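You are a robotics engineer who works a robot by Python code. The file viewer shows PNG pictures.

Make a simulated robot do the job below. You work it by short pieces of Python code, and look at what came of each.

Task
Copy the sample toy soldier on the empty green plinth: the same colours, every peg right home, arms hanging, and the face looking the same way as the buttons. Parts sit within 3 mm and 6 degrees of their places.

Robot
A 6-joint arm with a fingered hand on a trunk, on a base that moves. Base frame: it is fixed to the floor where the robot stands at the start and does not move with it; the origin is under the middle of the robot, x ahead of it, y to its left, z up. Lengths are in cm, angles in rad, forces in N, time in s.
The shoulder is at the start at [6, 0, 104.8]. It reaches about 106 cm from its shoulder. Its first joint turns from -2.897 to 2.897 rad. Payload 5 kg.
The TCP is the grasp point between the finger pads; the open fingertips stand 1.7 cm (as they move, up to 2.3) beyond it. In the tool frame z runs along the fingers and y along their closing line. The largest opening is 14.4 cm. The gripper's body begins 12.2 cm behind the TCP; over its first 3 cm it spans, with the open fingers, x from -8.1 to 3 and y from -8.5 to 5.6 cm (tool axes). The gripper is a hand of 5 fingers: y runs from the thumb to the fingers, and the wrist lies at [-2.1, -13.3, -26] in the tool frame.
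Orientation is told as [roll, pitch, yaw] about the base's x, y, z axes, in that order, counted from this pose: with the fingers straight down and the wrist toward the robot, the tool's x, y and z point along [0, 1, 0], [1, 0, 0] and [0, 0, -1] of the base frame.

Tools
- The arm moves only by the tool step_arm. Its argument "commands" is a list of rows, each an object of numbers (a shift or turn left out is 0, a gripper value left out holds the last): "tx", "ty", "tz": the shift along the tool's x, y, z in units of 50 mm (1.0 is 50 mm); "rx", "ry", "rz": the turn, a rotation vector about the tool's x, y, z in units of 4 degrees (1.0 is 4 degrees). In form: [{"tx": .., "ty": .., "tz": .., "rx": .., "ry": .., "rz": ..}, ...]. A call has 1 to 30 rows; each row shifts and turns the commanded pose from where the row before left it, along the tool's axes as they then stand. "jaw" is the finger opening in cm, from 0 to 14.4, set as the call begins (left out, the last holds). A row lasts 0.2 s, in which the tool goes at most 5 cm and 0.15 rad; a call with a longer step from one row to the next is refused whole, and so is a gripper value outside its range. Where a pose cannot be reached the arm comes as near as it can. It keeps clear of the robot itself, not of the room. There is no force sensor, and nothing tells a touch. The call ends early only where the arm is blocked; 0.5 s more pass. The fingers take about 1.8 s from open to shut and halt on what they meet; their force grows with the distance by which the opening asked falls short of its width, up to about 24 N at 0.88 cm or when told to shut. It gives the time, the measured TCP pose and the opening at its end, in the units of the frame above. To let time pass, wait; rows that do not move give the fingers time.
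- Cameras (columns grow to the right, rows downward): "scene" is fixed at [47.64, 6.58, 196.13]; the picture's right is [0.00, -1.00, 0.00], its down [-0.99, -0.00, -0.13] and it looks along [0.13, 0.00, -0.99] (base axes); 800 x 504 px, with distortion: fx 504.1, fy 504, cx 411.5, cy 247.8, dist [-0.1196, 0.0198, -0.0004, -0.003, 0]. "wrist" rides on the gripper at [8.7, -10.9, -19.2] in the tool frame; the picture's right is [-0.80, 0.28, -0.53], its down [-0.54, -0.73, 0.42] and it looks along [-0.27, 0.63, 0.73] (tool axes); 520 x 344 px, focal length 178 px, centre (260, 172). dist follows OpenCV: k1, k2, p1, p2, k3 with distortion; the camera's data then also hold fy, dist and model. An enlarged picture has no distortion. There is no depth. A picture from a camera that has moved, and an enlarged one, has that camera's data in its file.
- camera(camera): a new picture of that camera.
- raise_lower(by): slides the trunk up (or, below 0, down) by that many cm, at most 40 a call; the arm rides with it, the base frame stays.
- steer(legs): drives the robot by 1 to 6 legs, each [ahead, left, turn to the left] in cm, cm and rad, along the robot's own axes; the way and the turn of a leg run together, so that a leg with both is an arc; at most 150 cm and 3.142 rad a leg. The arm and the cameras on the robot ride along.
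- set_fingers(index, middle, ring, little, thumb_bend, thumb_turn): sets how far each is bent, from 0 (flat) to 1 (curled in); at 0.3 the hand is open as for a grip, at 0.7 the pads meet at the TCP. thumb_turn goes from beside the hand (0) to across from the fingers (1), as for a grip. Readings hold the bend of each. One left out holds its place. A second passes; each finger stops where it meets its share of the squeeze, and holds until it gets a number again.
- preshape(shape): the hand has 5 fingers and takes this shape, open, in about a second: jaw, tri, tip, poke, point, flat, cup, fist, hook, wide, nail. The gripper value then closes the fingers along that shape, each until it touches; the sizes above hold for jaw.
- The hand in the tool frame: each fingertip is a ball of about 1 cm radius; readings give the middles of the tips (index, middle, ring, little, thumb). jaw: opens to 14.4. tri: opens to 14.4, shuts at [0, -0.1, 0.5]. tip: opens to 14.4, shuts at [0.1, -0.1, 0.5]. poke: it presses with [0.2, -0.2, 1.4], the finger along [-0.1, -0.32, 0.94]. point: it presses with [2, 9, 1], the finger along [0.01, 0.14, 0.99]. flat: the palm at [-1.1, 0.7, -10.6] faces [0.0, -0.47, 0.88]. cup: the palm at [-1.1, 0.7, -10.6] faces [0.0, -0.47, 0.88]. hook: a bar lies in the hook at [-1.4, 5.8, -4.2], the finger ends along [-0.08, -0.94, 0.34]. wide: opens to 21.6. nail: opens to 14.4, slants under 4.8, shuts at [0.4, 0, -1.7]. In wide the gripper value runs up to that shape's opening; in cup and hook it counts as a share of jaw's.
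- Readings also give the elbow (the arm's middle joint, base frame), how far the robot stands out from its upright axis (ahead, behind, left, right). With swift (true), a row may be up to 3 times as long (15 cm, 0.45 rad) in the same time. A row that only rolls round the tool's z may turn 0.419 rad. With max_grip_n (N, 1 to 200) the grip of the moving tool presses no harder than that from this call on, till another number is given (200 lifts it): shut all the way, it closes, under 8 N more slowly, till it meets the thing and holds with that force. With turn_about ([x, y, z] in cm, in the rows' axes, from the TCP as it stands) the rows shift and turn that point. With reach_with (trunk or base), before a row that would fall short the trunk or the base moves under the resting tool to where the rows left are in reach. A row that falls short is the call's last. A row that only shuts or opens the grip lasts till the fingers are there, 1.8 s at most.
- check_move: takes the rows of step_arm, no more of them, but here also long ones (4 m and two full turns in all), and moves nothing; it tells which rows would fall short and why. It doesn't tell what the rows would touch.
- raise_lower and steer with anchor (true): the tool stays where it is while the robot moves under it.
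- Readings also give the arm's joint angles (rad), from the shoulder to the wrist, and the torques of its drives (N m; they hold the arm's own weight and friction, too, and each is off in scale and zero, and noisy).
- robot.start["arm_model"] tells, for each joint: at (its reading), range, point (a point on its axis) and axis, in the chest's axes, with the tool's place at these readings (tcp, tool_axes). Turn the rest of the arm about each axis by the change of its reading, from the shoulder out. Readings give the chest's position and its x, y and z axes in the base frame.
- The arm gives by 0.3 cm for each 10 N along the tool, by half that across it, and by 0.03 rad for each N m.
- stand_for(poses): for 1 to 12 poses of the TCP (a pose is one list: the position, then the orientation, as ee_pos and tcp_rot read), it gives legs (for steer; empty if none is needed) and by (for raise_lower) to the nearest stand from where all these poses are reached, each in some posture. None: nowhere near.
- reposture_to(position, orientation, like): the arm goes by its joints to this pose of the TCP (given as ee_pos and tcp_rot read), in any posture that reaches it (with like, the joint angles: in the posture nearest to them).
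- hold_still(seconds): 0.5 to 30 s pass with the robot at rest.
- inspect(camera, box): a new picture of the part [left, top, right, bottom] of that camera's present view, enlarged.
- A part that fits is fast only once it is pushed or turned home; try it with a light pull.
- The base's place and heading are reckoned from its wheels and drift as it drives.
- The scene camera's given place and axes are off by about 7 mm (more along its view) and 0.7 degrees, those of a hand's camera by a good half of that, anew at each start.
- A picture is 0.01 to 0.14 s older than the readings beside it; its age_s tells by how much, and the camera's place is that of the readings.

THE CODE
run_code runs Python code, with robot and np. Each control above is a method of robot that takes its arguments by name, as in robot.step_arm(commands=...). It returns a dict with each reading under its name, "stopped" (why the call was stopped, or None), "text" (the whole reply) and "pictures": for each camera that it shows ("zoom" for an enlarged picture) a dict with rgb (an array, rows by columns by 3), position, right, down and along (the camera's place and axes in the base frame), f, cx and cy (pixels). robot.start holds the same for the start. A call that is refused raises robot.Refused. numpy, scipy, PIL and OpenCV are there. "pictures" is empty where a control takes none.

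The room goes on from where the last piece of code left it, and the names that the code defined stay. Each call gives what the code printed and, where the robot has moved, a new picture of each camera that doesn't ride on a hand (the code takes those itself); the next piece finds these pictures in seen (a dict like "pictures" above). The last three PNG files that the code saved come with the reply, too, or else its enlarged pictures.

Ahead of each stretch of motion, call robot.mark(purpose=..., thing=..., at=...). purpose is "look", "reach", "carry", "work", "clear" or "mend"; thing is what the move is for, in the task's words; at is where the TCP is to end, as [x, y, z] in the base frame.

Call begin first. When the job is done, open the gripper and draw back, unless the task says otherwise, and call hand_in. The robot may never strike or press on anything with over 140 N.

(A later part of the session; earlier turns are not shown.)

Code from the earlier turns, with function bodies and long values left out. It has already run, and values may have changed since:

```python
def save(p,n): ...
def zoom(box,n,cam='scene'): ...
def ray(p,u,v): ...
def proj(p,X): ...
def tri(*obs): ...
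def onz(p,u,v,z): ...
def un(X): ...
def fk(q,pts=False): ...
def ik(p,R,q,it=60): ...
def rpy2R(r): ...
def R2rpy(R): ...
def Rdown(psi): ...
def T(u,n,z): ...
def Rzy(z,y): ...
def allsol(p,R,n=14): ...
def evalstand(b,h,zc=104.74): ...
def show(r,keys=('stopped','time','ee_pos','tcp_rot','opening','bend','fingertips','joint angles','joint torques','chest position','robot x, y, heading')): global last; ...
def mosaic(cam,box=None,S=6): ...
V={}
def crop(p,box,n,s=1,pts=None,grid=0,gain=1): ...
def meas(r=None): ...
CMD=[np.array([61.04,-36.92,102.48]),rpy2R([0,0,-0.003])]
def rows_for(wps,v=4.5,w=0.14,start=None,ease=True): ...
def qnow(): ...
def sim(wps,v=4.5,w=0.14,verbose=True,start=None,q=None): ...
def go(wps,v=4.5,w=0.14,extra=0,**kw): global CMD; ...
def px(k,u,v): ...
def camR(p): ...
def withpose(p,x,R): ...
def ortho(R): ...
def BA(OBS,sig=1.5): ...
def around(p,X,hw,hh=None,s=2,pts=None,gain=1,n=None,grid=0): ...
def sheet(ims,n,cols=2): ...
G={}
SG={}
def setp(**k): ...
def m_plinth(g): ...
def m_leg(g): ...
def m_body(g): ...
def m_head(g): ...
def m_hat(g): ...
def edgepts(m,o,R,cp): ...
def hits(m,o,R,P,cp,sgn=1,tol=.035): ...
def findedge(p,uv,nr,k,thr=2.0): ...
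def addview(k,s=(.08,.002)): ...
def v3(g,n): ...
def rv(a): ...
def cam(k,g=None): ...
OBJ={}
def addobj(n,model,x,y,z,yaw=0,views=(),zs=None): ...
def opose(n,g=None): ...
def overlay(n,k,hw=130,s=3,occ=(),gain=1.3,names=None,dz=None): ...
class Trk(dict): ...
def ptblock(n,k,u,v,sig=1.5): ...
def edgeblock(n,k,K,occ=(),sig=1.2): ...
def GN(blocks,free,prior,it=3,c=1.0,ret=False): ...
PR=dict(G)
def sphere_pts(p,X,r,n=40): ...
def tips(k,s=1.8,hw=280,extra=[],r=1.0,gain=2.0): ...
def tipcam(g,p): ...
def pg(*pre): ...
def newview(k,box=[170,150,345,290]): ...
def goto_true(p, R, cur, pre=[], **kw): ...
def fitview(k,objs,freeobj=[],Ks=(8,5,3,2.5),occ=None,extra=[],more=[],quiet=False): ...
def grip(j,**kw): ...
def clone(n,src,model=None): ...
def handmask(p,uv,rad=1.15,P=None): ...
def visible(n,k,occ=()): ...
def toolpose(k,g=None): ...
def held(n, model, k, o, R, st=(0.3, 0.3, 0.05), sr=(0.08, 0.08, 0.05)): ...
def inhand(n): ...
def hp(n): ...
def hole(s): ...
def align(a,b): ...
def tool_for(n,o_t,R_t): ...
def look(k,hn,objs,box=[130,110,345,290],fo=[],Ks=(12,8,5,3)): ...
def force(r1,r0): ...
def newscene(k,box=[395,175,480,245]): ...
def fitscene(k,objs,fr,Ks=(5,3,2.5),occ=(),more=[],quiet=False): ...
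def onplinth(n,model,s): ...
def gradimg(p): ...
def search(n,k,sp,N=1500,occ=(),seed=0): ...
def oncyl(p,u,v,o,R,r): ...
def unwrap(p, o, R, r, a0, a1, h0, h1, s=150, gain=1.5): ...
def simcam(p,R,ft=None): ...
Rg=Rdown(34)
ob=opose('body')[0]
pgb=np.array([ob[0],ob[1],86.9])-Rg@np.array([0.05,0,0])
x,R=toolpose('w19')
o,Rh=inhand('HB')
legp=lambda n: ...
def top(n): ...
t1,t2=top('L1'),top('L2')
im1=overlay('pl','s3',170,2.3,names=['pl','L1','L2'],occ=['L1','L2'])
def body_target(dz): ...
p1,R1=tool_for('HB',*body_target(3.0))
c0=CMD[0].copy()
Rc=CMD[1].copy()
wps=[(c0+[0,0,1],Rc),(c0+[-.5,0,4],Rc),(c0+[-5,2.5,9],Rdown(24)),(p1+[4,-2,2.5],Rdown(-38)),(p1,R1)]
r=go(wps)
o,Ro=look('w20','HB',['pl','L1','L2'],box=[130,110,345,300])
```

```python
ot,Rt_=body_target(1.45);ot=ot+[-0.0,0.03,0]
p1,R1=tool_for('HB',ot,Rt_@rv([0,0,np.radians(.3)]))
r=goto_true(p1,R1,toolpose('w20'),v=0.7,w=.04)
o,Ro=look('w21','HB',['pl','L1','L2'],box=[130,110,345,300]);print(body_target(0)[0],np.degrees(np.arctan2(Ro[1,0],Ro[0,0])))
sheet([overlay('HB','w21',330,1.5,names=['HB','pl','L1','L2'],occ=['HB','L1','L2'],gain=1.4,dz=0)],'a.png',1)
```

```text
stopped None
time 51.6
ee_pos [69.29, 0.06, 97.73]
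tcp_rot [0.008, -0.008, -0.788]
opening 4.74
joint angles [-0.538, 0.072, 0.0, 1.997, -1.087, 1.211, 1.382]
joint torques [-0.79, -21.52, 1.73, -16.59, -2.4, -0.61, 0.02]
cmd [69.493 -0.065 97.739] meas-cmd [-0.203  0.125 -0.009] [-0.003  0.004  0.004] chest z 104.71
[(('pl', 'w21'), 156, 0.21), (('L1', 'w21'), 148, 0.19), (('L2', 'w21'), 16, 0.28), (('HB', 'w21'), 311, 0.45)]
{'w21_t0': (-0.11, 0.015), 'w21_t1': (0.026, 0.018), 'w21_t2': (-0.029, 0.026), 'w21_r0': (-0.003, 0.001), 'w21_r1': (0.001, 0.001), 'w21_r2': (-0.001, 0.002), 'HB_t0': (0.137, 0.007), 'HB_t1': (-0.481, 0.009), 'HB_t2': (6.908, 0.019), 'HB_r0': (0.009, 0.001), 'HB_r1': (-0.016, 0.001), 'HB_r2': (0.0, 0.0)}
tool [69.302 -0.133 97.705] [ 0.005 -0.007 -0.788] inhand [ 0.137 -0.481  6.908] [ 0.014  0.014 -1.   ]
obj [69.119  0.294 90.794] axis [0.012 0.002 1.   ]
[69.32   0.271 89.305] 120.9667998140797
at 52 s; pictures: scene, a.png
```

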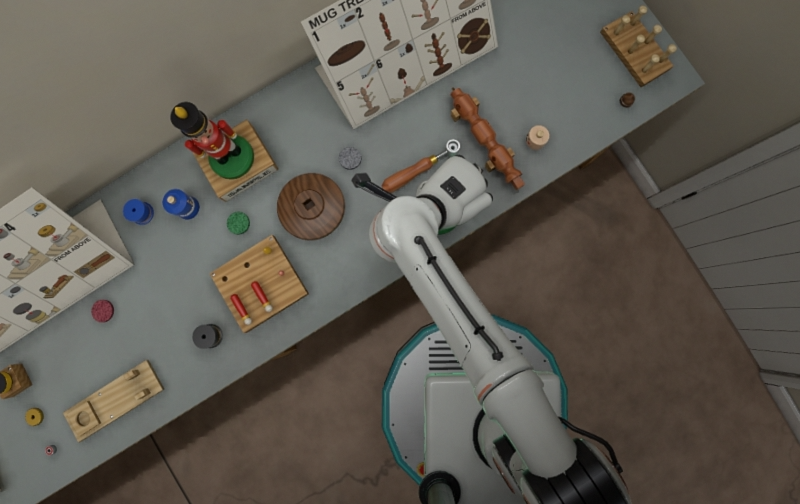

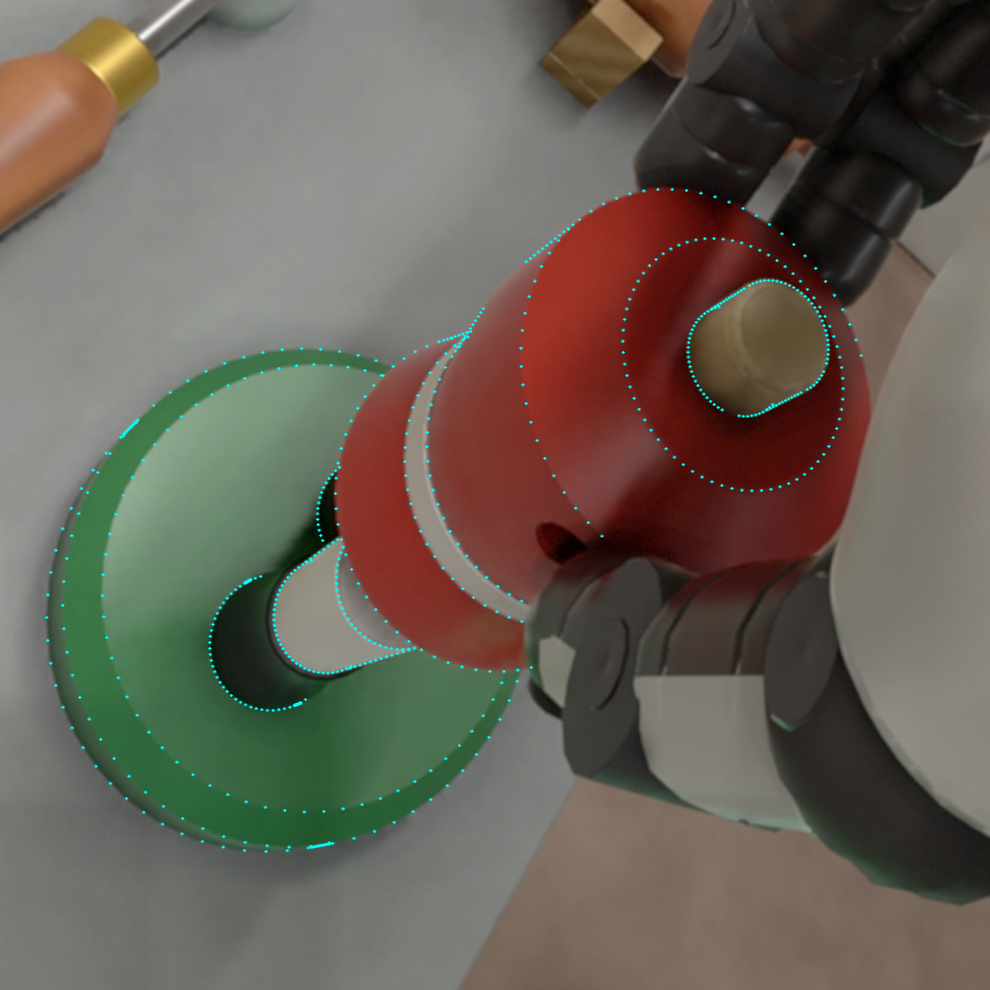

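```python
c0=CMD[0].copy();Rc=CMD[1].copy()
r=go([(c0+[.19,0,-.12],Rc)],v=.3)
o,Ro=look('w22','HB',['pl','L1','L2'],box=[130,110,345,300],Ks=(8,5,3));print(body_target(0)[0],np.degrees(np.arctan2(Ro[1,0],Ro[0,0])))
```

```text
stopped None
time 52.2
ee_pos [69.57, -0.05, 97.75]
tcp_rot [0.009, -0.008, -0.788]
opening 4.74
joint angles [-0.536, 0.075, 0.0, 1.991, -1.087, 1.208, 1.381]
joint torques [-0.44, -20.96, 1.37, -16.25, -2.24, -0.52, -0.02]
cmd [69.683 -0.065 97.619] meas-cmd [-0.113  0.015  0.131] [-0.002  0.003  0.004] chest z 104.71
[(('pl', 'w22'), 159, 0.21), (('L1', 'w22'), 149, 0.18), (('L2', 'w22'), 14, 0.22), (('HB', 'w22'), 303, 0.41)]
{'w22_t0': (0.019, 0.015), 'w22_t1': (-0.13, 0.018), 'w22_t2': (0.053, 0.026), 'w22_r0': (-0.005, 0.001), 'w22_r1': (0.0, 0.001), 'w22_r2': (-0.001, 0.002), 'HB_t0': (0.142, 0.007), 'HB_t1': (-0.479, 0.009), 'HB_t2': (6.905, 0.02), 'HB_r0': (0.009, 0.001), 'HB_r1': (-0.015, 0.001), 'HB_r2': (0.0, 0.0)}
tool [69.499 -0.145 97.67 ] [ 0.005 -0.007 -0.787] inhand [ 0.142 -0.479  6.905] [ 0.014  0.014 -1.   ]
obj [69.322  0.285 90.763] axis [0.011 0.001 1.   ]
[69.32   0.271 89.305] 121.02249834599098
at 52 s; pictures: scene, 450_zoom.png, 451_zoom.png, 452_zoom.png
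```

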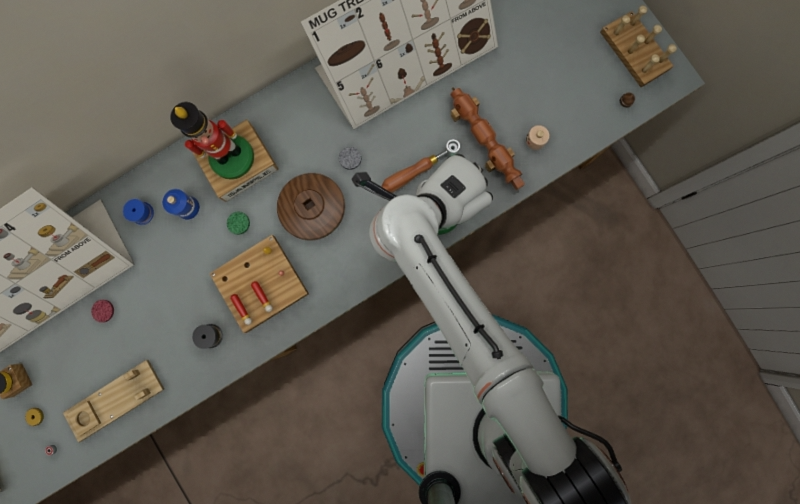

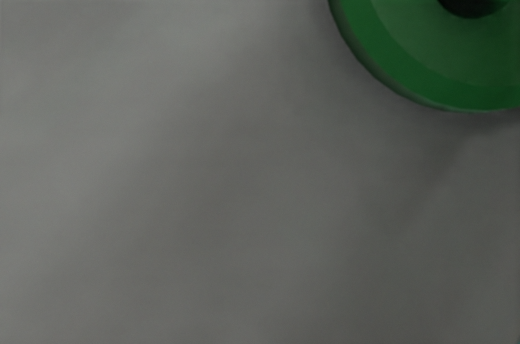

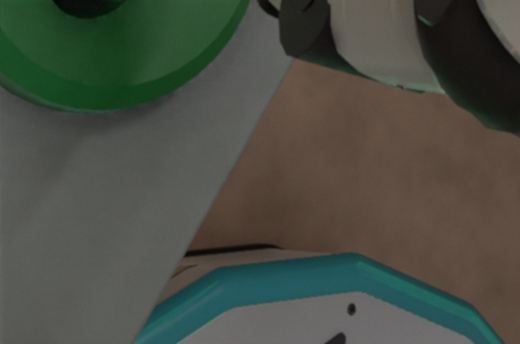

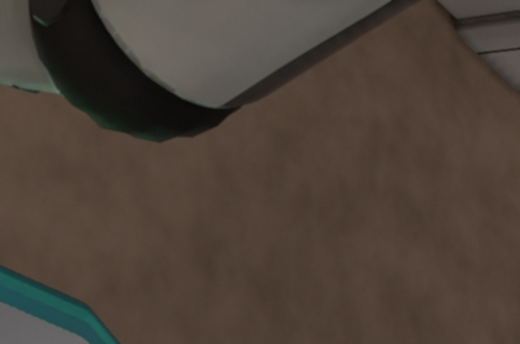

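```python
robot.mark(purpose='work',thing='red body',at=[69.5,-0.15,96.1])
c0=CMD[0].copy();Rc=CMD[1].copy()
r=go([(c0+[0,0,-1.65],Rc)],v=.35);print(r['fingertips'])
o,Ro=look('w23','HB',['pl','L1','L2'],box=[130,110,345,300],Ks=(8,5,3));print(body_target(0)[0],np.degrees(np.arctan2(Ro[1,0],Ro[0,0])),force(V['w23']['read'],V['w22']['read']))
sheet([overlay('HB','w23',330,1.5,names=['HB','pl','L1','L2'],occ=['HB','L1','L2'],gain=1.4,dz=0)],'a.png',1)
```

```text
stopped None
time 53.6
ee_pos [69.52, -0.07, 96.15]
tcp_rot [0.01, -0.009, -0.789]
opening 4.74
joint angles [-0.536, 0.091, 0.0, 2.011, -1.093, 1.176, 1.422]
joint torques [0.83, -19.67, 1.34, -13.79, -1.85, -0.29, -0.06]
cmd [69.683 -0.065 95.969] meas-cmd [-0.163 -0.005  0.181] [-0.003  0.001  0.003] chest z 104.72
[[1.19, 3.34, 0.58], [-1.22, 3.21, 0.6], [-3.44, -0.71, -9.28], [-5.22, -0.82, -9.99], [-0.06, -3.79, 0.41]]
[(('pl', 'w23'), 156, 0.2), (('L1', 'w23'), 122, 0.16), (('HB', 'w23'), 297, 0.41)]
{'w23_t0': (-0.036, 0.016), 'w23_t1': (-0.11, 0.02), 'w23_t2': (-0.031, 0.026), 'w23_r0': (-0.004, 0.001), 'w23_r1': (0.0, 0.001), 'w23_r2': (-0.001, 0.002), 'HB_t0': (0.173, 0.008), 'HB_t1': (-0.48, 0.009), 'HB_t2': (6.871, 0.02), 'HB_r0': (0.007, 0.001), 'HB_r1': (-0.011, 0.001), 'HB_r2': (0.0, 0.0)}
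tool [69.485 -0.156 96.307] [ 0.009 -0.008 -0.788] inhand [ 0.173 -0.48   6.871] [ 0.009  0.012 -1.   ]
obj [69.348  0.31  89.434] axis [ 0.003 -0.003  1.   ]
[69.32   0.271 89.305] 120.98077922261781 [1.442 2.718 2.56 ]
at 54 s; pictures: scene, a.png
```

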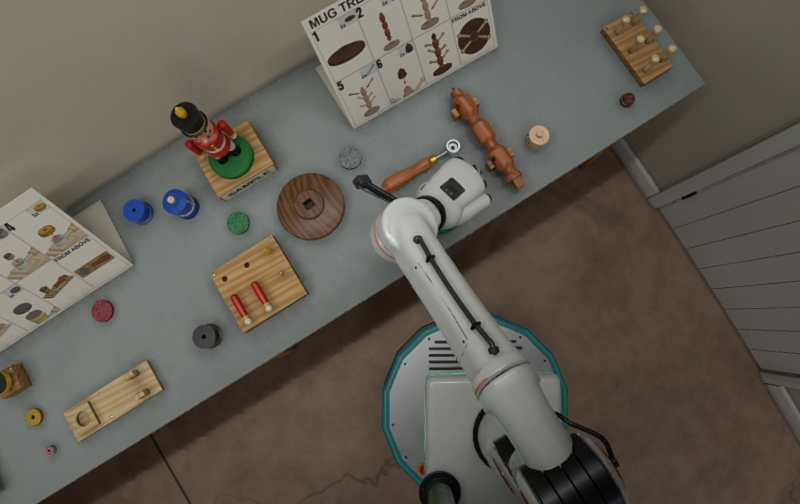

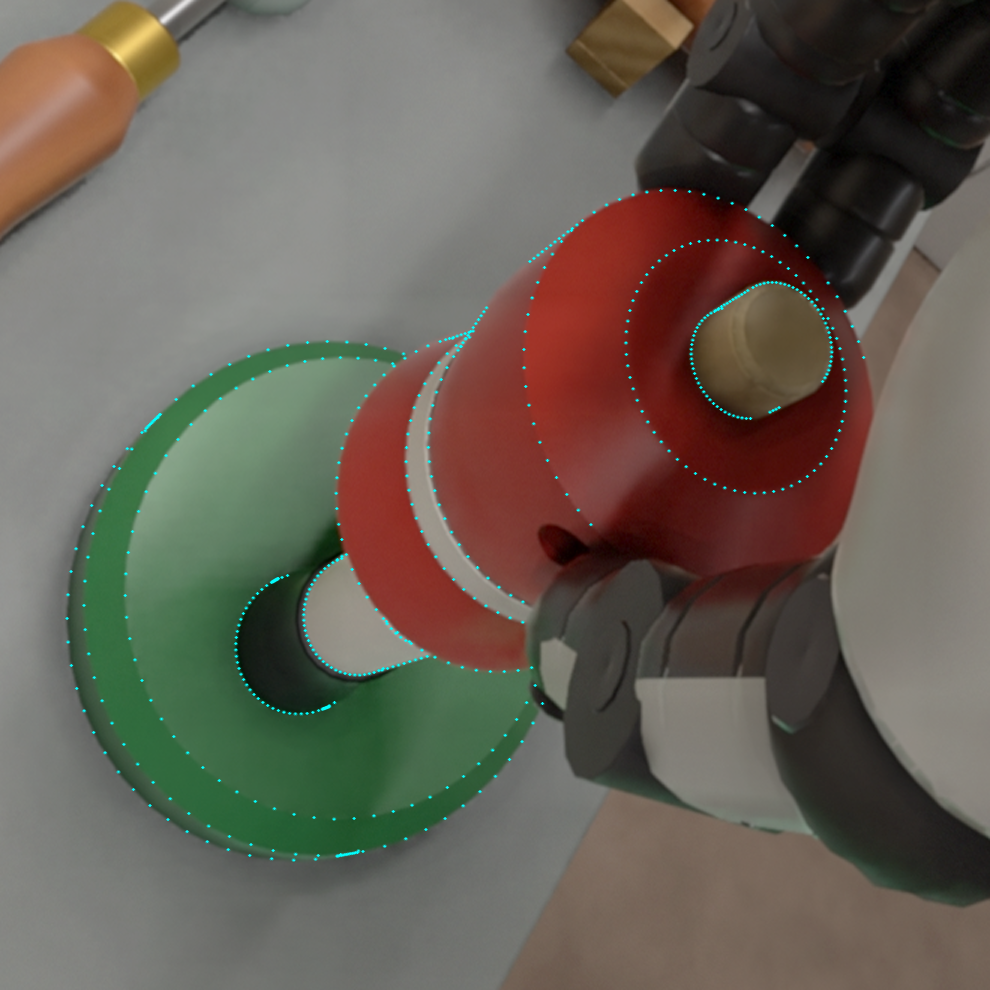

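```python
c0=CMD[0].copy();Rc=CMD[1].copy();x,R=toolpose('w23')
sh=R@np.array([0.07,-0.42,0]);sh[2]=0
robot.mark(purpose='work',thing='red body',at=(c0+sh+[0,0,2.6]).tolist())
r=go([(c0+[0,0,.15],Rc),(c0+[0,0,.2],Rc),(c0+[0,0,.25],Rc),(c0+sh*.5+[0,0,2],Rc),(c0+sh+[0,0,3.4],Rc)],jaw=6.6)
r=grip(1.3,max_grip_n=10)
def onlegs(n,model):
    def pose(g):
        o,R=opose('pl',g);return o+np.array([g[n+'_x'],g[n+'_y'],g['p_h']+g['l_h']+g[n+'_dz']]),rv([g[n+'_tx'],g[n+'_ty'],0])@R@rv([0,0,np.pi+g[n+'_a']])
    OBJ[n]=dict(m=model,pose=pose,views=[])
    for a,sg in(('_x',.1),('_y',.1),('_dz',.1),('_tx',.02),('_ty',.02),('_a',.05)):G[n+a]=PR[n+a]=0.;SG[n+a]=sg
onlegs('B',m_body)
newview('w24',[130,110,345,300])
fitview('w24',['pl','L1','L2','B'],Ks=(12,8,5,3),quiet=True);fitview('w24',['pl','L1','L2','B'],['B_x','B_y','B_dz','B_tx','B_ty'],Ks=(5,3,2.5))
x,R=toolpose('w24');o,Ro=opose('B');print(x,R2rpy(R),'top in tool',R.T@(o+Ro[:,2]*G['b_h']-x))
sheet([overlay('B','w24',330,1.5,names=['B','pl','L1','L2'],occ=['B','L1','L2'],gain=1.4,dz=3)],'a.png',1)
```

```text
stopped None
time 55.6
ee_pos [69.34, 0.18, 99.6]
tcp_rot [0.009, -0.007, -0.789]
opening 6.53
joint angles [-0.543, 0.051, 0.0, 1.969, -1.084, 1.255, 1.335]
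joint torques [-0.4, -20.74, 1.32, -15.55, -2.22, -0.59, -0.01]
cmd [69.437  0.282 99.369] meas-cmd [-0.097 -0.102  0.231] [-0.002  0.004  0.003] chest z 104.71
stopped None
time 57.1
ee_pos [69.34, 0.18, 99.59]
tcp_rot [0.009, -0.007, -0.789]
opening 1.42
bend [0.66, 0.66, 0.95, 0.96, 0.65, 1.0]
fingertips [[1.35, 1.56, 0.72], [-1.19, 1.58, 0.56], [-3.61, -0.96, -7.78], [-5.1, -1.15, -8.82], [0.15, -1.78, 0.46]]
joint torques [-0.37, -20.47, 1.52, -15.99, -2.27, -0.58, 0.06]
[(('pl', 'w24'), 158, 0.18), (('L1', 'w24'), 114, 0.14), (('B', 'w24'), 278, 0.42)]
{'w24_t0': (-0.125, 0.021), 'w24_t1': (-0.135, 0.024), 'w24_t2': (-0.049, 0.028), 'w24_r0': (-0.002, 0.001), 'w24_r1': (0.001, 0.001), 'w24_r2': (-0.0, 0.002), 'B_x': (-0.011, 0.011), 'B_y': (0.036, 0.016), 'B_dz': (0.092, 0.037), 'B_tx': (0.002, 0.002), 'B_ty': (0.005, 0.002)}
[69.218  0.048 99.627] [ 0.007 -0.006 -0.789] top in tool [ 0.25  -0.087  2.258]
at 57 s; pictures: scene, a.png
```

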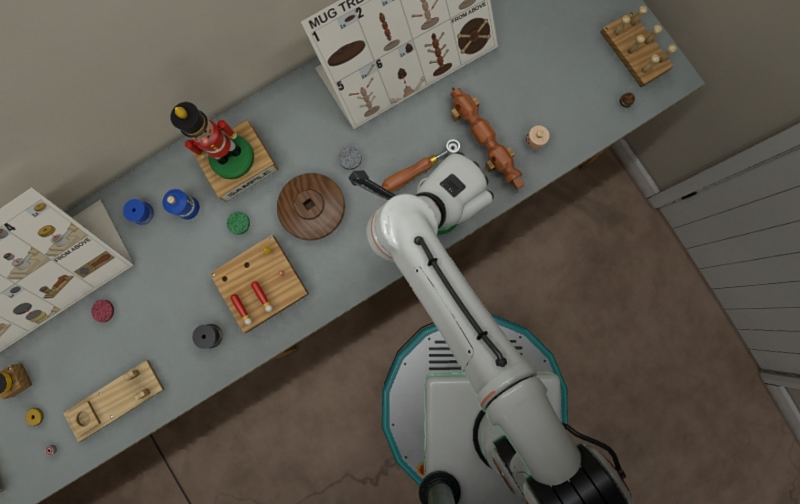

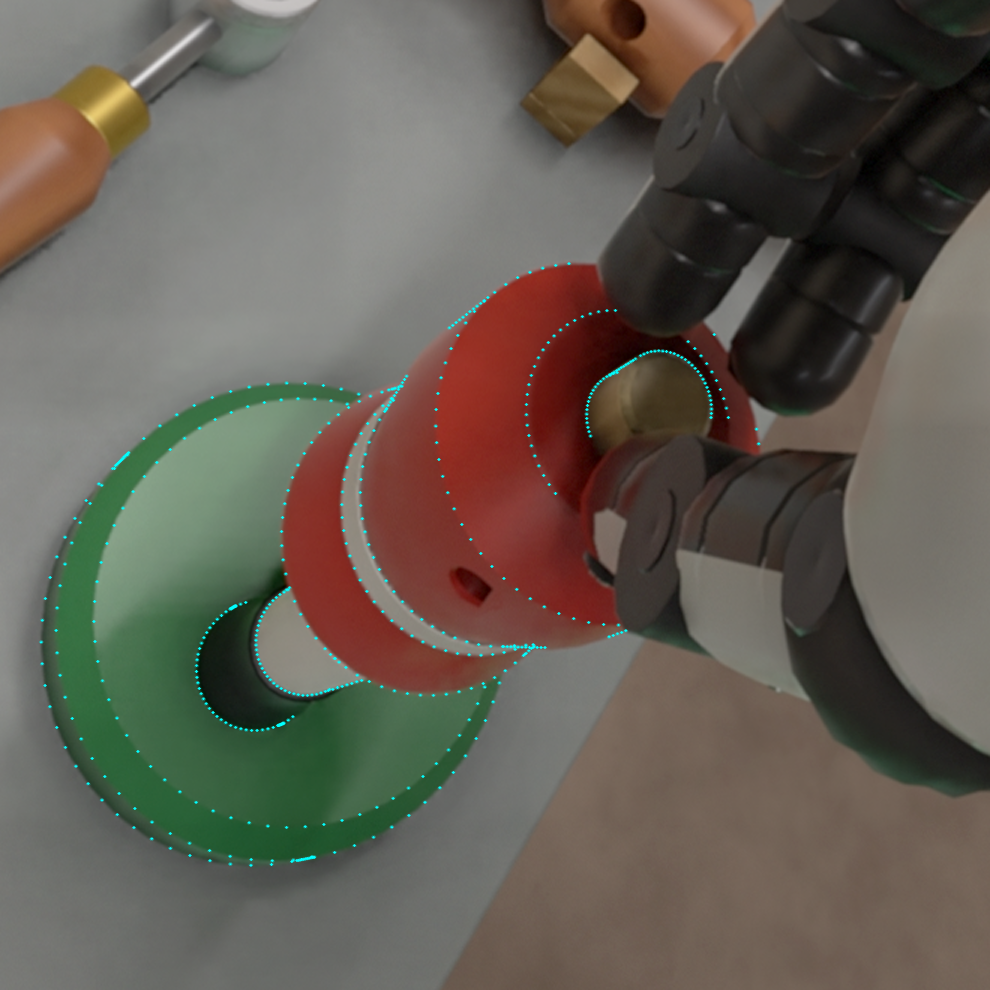

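```python
c0=CMD[0].copy();Rc=CMD[1].copy();sh=R@np.array([0.1,-0.14,0]);sh[2]=0
r=go([(c0+sh+[0,0,-.4],Rc),(c0+sh+[0,0,-2.0],Rc)],v=.45,max_grip_n=200);print(r['fingertips'])
def lookB(k,extra=[],box=[130,110,345,300],objs=['pl','L1','L2','B'],fr=['B_x','B_y','B_dz','B_tx','B_ty']):
    newview(k,box)
    fitview(k,objs,Ks=(12,8,5,3),quiet=True);fitview(k,objs,fr+extra,Ks=(5,3,2.5))
    x,R=toolpose(k);o,Ro=opose('B');print(x,R2rpy(R),'top in tool',R.T@(o+Ro[:,2]*G['b_h']-x))
lookB('w25');print(force(V['w25']['read'],V['w24']['read']))
sheet([overlay('B','w25',330,1.5,names=['B','pl','L1','L2'],occ=['B','L1','L2'],gain=1.4,dz=3)],'a.png',1)
```

```text
stopped None
time 58.8
ee_pos [69.75, 0.38, 98.8]
tcp_rot [0.023, -0.025, -0.789]
opening 1.37
joint angles [-0.548, 0.065, 0.0, 1.984, -1.105, 1.223, 1.389]
joint torques [-1.32, -7.6, 1.44, -4.69, 1.24, 0.19, -0.39]
cmd [69.409  0.451 97.369] meas-cmd [ 0.341 -0.071  1.431] [-0.005 -0.019  0.003] chest z 104.73
[[1.23, 1.26, 0.54], [-1.25, 1.2, 0.39], [-3.51, -0.97, -8.32], [-5.15, -1.1, -9.2], [-0.06, -1.77, 0.42]]
[(('pl', 'w25'), 158, 0.21), (('L1', 'w25'), 112, 0.13), (('B', 'w25'), 264, 0.45)]
{'w25_t0': (-0.125, 0.02), 'w25_t1': (-0.153, 0.024), 'w25_t2': (-0.078, 0.027), 'w25_r0': (-0.0, 0.001), 'w25_r1': (0.002, 0.001), 'w25_r2': (-0.0, 0.002), 'B_x': (0.016, 0.011), 'B_y': (0.064, 0.016), 'B_dz': (0.098, 0.039), 'B_tx': (-0.003, 0.002), 'B_ty': (0.014, 0.002)}
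[69.558  0.109 98.806] [ 0.021 -0.022 -0.787] top in tool [ 0.063 -0.28   1.428]
[ 1.106 -1.708 25.589]
at 59 s; pictures: scene, a.png
```

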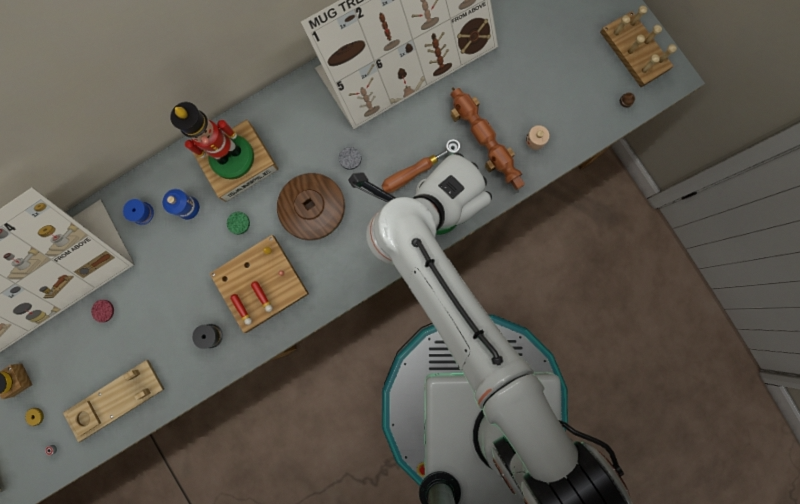

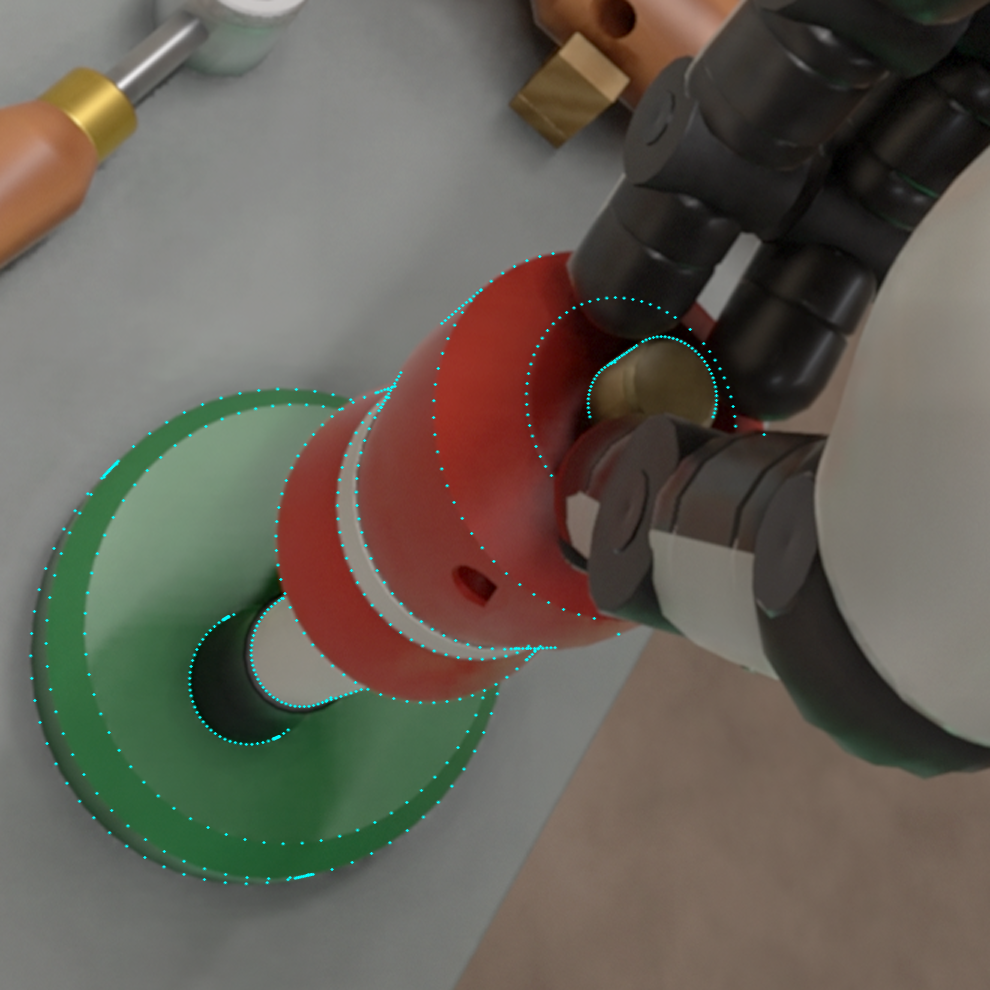

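```python
c1=CMD[0].copy();Rc=CMD[1].copy()
r=go([(c1+[-.45,-.1,-1.1],Rc)],v=.4,extra=1);print(r['fingertips'])
lookB('w26');print(force(V['w26']['read'],V['w24']['read']))
sheet([overlay('B','w26',330,1.5,names=['B','pl','L1','L2'],occ=['B','L1','L2'],gain=1.4,dz=3)],'a.png',1)
```

```text
stopped None
time 60.3
ee_pos [69.45, 0.25, 98.72]
tcp_rot [0.034, -0.035, -0.79]
opening 1.4
joint angles [-0.555, 0.054, 0.0, 2.004, -1.119, 1.211, 1.421]
joint torques [-2.07, 3.79, 1.31, 5.41, 4.68, 1.45, -1.0]
cmd [68.959  0.351 96.269] meas-cmd [ 0.491 -0.101  2.451] [-0.004 -0.034  0.003] chest z 104.71
[[1.12, 1.32, 0.48], [-1.26, 1.51, 0.37], [-3.49, -0.85, -8.3], [-5.19, -1.05, -9.05], [-0.06, -1.77, 0.42]]
[(('pl', 'w26'), 158, 0.21), (('L1', 'w26'), 111, 0.17), (('B', 'w26'), 264, 0.41)]
{'w26_t0': (-0.044, 0.021), 'w26_t1': (-0.132, 0.024), 'w26_t2': (-0.002, 0.027), 'w26_r0': (0.0, 0.001), 'w26_r1': (0.002, 0.001), 'w26_r2': (-0.001, 0.002), 'B_x': (-0.02, 0.011), 'B_y': (0.066, 0.016), 'B_dz': (0.081, 0.038), 'B_tx': (0.001, 0.002), 'B_ty': (0.008, 0.002)}
[69.438  0.083 98.785] [ 0.032 -0.033 -0.788] top in tool [ 0.072 -0.268  1.422]
[ 3.18  -2.8   47.946]
at 60 s; pictures: scene, a.png
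```

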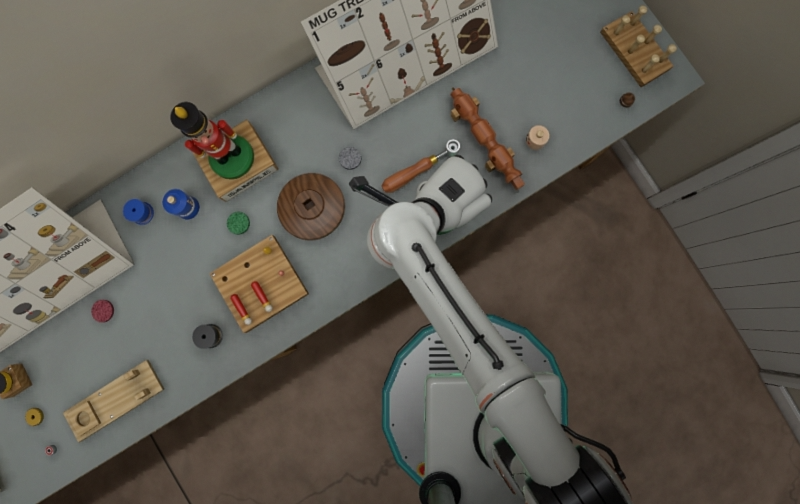

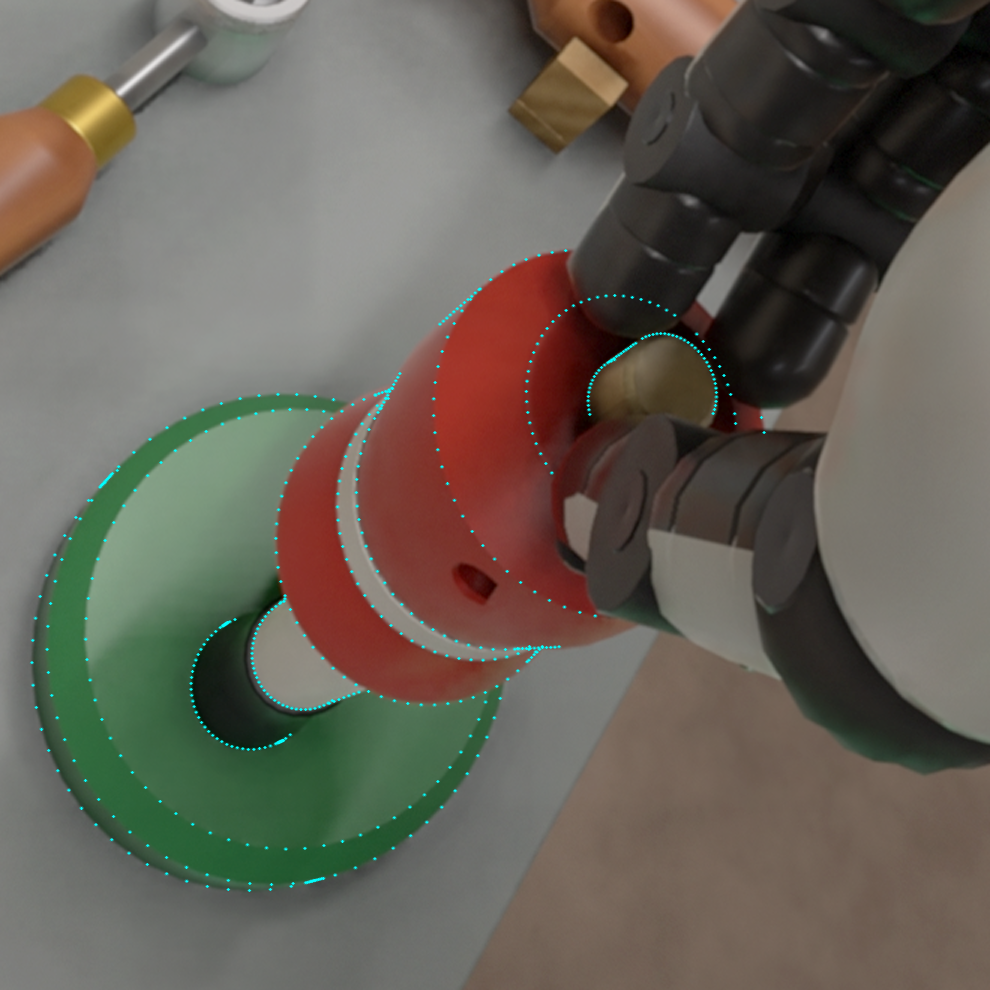

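```python
r=go([(c1+[0,0,0],Rc),(c1+[.08,-.1,1.15],Rc)],v=.6)
r=grip(0,max_grip_n=12)
c2=CMD[0].copy()
r=go([(c2+[0,0,.65],Rc)],v=.35);print(r['fingertips'])
SG['B_dz']=.5;SG['L1_dz']=.5;G['B_dz']=.3
lookB('w27',['L1_dz']);print(force(V['w27']['read'],V['w24']['read']))
sheet([overlay('B','w27',330,1.5,names=['B','pl','L1','L2'],occ=['B','L1','L2'],gain=1.4,dz=3)],'a.png',1)
```

```text
stopped None
time 61.6
ee_pos [69.51, 0.21, 98.87]
tcp_rot [0.01, -0.011, -0.789]
opening 1.32
joint angles [-0.545, 0.061, 0.0, 1.979, -1.091, 1.237, 1.363]
joint torques [0.52, -17.67, 1.4, -14.4, -1.65, -0.28, -0.1]
cmd [69.489  0.351 98.519] meas-cmd [ 0.021 -0.141  0.351] [-0.004  0.     0.003] chest z 104.76
stopped None
time 62.5
ee_pos [69.51, 0.19, 98.91]
tcp_rot [0.012, -0.01, -0.789]
opening 0.89
bend [0.69, 0.7, 0.99, 1.0, 0.67, 1.0]
fingertips [[1.19, 1.19, 0.52], [-1.34, 1.08, 0.38], [-3.48, -0.95, -8.76], [-5.1, -1.02, -9.6], [0.05, -1.48, 0.29]]
joint torques [-0.12, -18.03, 1.63, -13.38, -1.7, -0.3, -0.09]
stopped None
time 63.4
ee_pos [69.29, 0.34, 99.51]
tcp_rot [0.011, -0.007, -0.788]
opening 0.66
joint angles [-0.545, 0.054, 0.0, 1.97, -1.086, 1.25, 1.342]
joint torques [-0.01, -17.81, 1.03, -13.79, -1.77, -0.34, -0.1]
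cmd [69.489  0.351 99.169] meas-cmd [-0.199 -0.011  0.341] [-0.     0.002  0.004] chest z 104.79
[[1.25, 0.83, 0.43], [-1.28, 0.88, 0.33], [-3.5, -0.62, -9.35], [-5.2, -0.68, -10.02], [-0.11, -0.68, 0.15]]
[(('pl', 'w27'), 157, 0.23), (('L1', 'w27'), 119, 0.26), (('B', 'w27'), 258, 0.53)]
{'w27_t0': (-0.019, 0.021), 'w27_t1': (-0.057, 0.028), 'w27_t2': (-0.043, 0.031), 'w27_r0': (-0.002, 0.002), 'w27_r1': (0.003, 0.001), 'w27_r2': (-0.002, 0.002), 'B_x': (0.019, 0.011), 'B_y': (0.003, 0.02), 'B_dz': (0.134, 0.048), 'B_tx': (0.002, 0.002), 'B_ty': (0.012, 0.002), 'L1_dz': (0.097, 0.03)}
[69.29   0.156 99.493] [ 0.006 -0.006 -0.789] top in tool [0.161 0.024 2.083]
[-0.49   0.532  5.255]
at 63 s; pictures: scene, a.png
```

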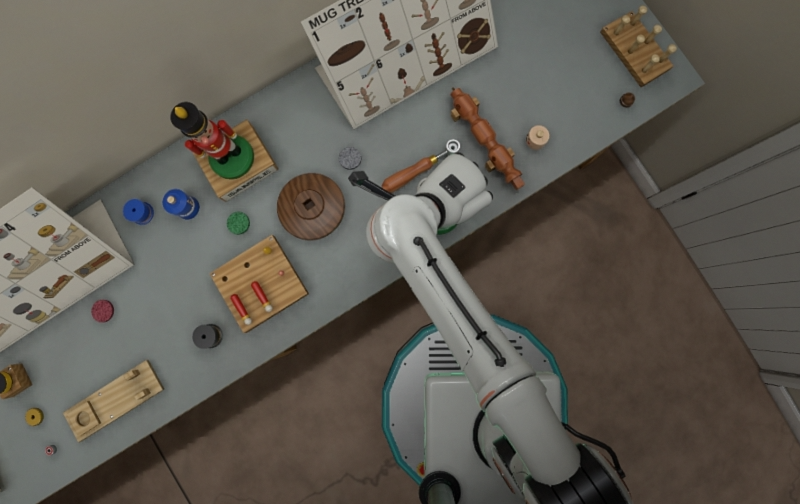

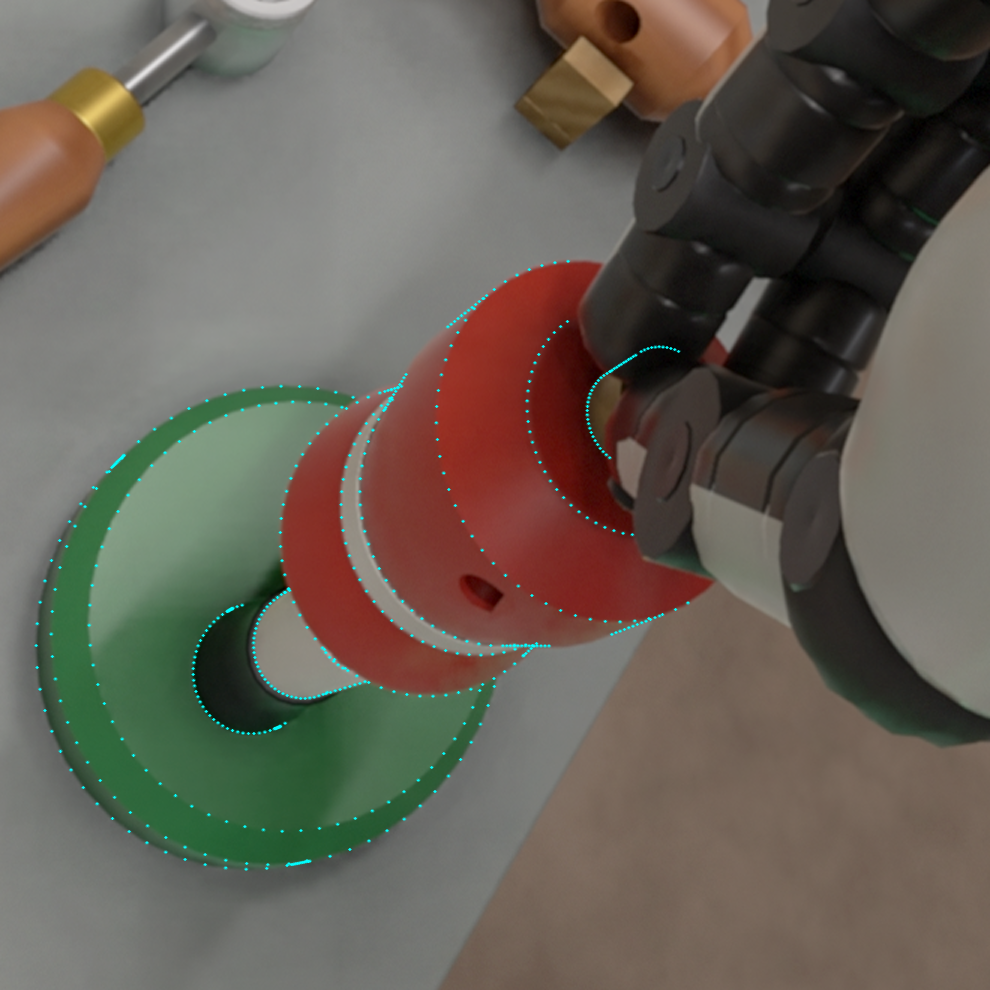

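```python
ims=[];SG['L1_dz']=.1;G['L1_dz']=0;sav={a:G[a] for a in('pl_a','L1_x','L1_y','L1_tx','L1_ty')}
for k in('w24','w26','w27'):
    G.update(sav);G['B_a']=0
    fitview(k,['pl','L1','L2','B'],['B_x','B_y','B_dz','B_tx','B_ty','pl_a','L1_tx','L1_ty'],Ks=(5,3,2.5),quiet=True)
    o,Ro=opose('B');print(k,'pl_a',np.degrees(G['pl_a']),'L1 tilt',G['L1_tx'],G['L1_ty'],'B',G['B_x'],G['B_y'],G['B_dz'],G['B_tx'],G['B_ty'],'topL1',top('L1')-opose('pl')[0])
    ims.append(unwrap(cam(k),o,Ro,2.88,-25,25,5,7.6,200))
sheet(ims,'a.png',3)
```

```text
w24 pl_a -59.4262668140574 L1 tilt 0.00173827317834448 0.0024659083715099835 B -0.011462861689177078 0.03780490076456861 0.12413914840791772 0.001942813173519097 0.0048417372570770485 topL1 [-0.863  1.457  9.121]
w26 pl_a -59.18111983697142 L1 tilt -0.0033312386181399136 0.0009647109254193937 B -0.030943640663017895 0.07305631011430934 0.08857330160784432 0.00010268474572830148 0.00626435001666549 topL1 [-0.88   1.489  9.121]
w27 pl_a -58.568249304910786 L1 tilt 0.008704297601034632 -0.00014638437332156116 B -0.010673275297207008 -0.013529237388139501 0.11672409286302123 0.002351484704752733 0.008509046016370318 topL1 [-0.903  1.396  9.121]
at 63 s; pictures: a.png
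```

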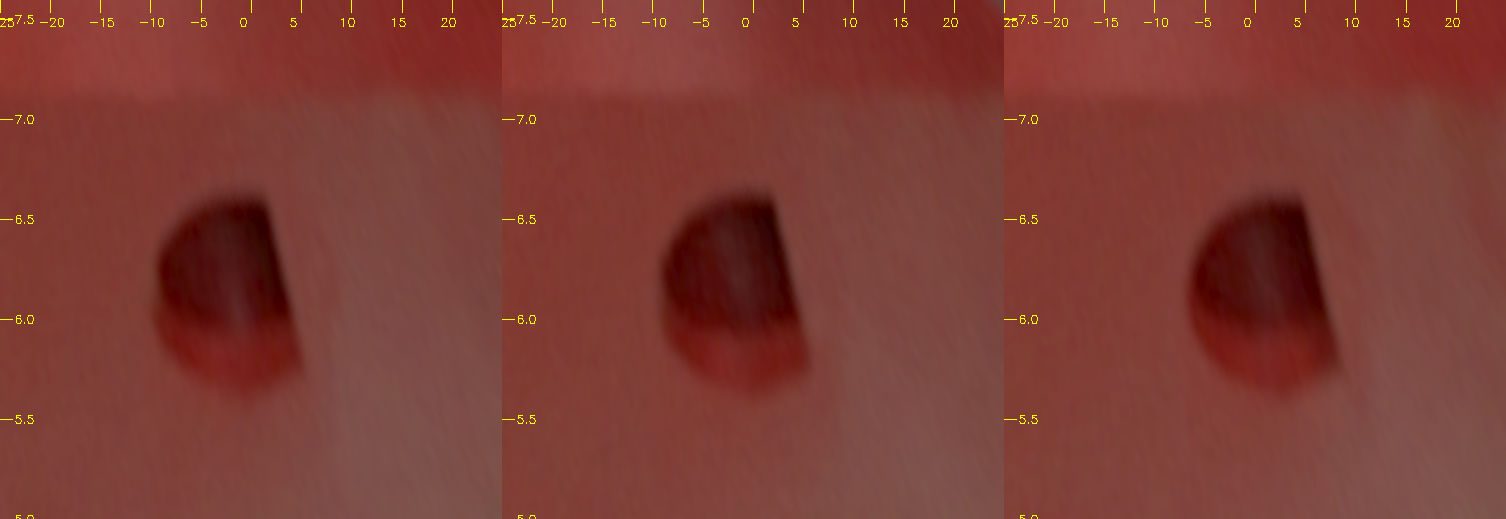

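```python
G.update(sav)
XaR=T(-7.5,64,83.7)
sheet([around(cam('w3'),XaR,190,s=2.1,gain=1.3,grid=50),around(cam('w4'),XaR,200,s=2,gain=1.3,grid=50),around(cam('s'),XaR,130,s=3,gain=1.3,grid=50),around(cam('w3'),T(-1.2,68.8,83.7),160,s=2.5,gain=1.3,grid=50)],'a.png')
print(tri((cam('s'),)+px('s',592,795)[1:],(cam('w3'),)+px('w3',566,716)[1:],(cam('w4'),)+px('w4',963,1106)[1:]))
print(tri((cam('s'),)+px('s',543,724)[1:],(cam('w3'),)+px('w3',638,588)[1:]))
print(tri((cam('s'),)+px('s',553,903)[1:],(cam('w3'),)+px('w3',287,770)[1:],(cam('w4'),)+px('w4',742,1212)[1:]))
print(tri((cam('s'),)+px('s',487,941)[1:],(cam('w3'),)+px('w3',82,708)[1:],(cam('w4'),)+px('w4',583,1150)[1:]))
```

```text
(array([55.001, 36.128, 83.8  ]), [0.137, 0.077, 0.062])
(array([59.917, 39.103, 86.498]), [0.032, 0.032])
(array([46.956, 38.758, 83.767]), [0.09, 0.089, 0.018])
(array([44.108, 43.44 , 83.779]), [0.035, 0.01, 0.029])
at 63 s; pictures: a.png
```

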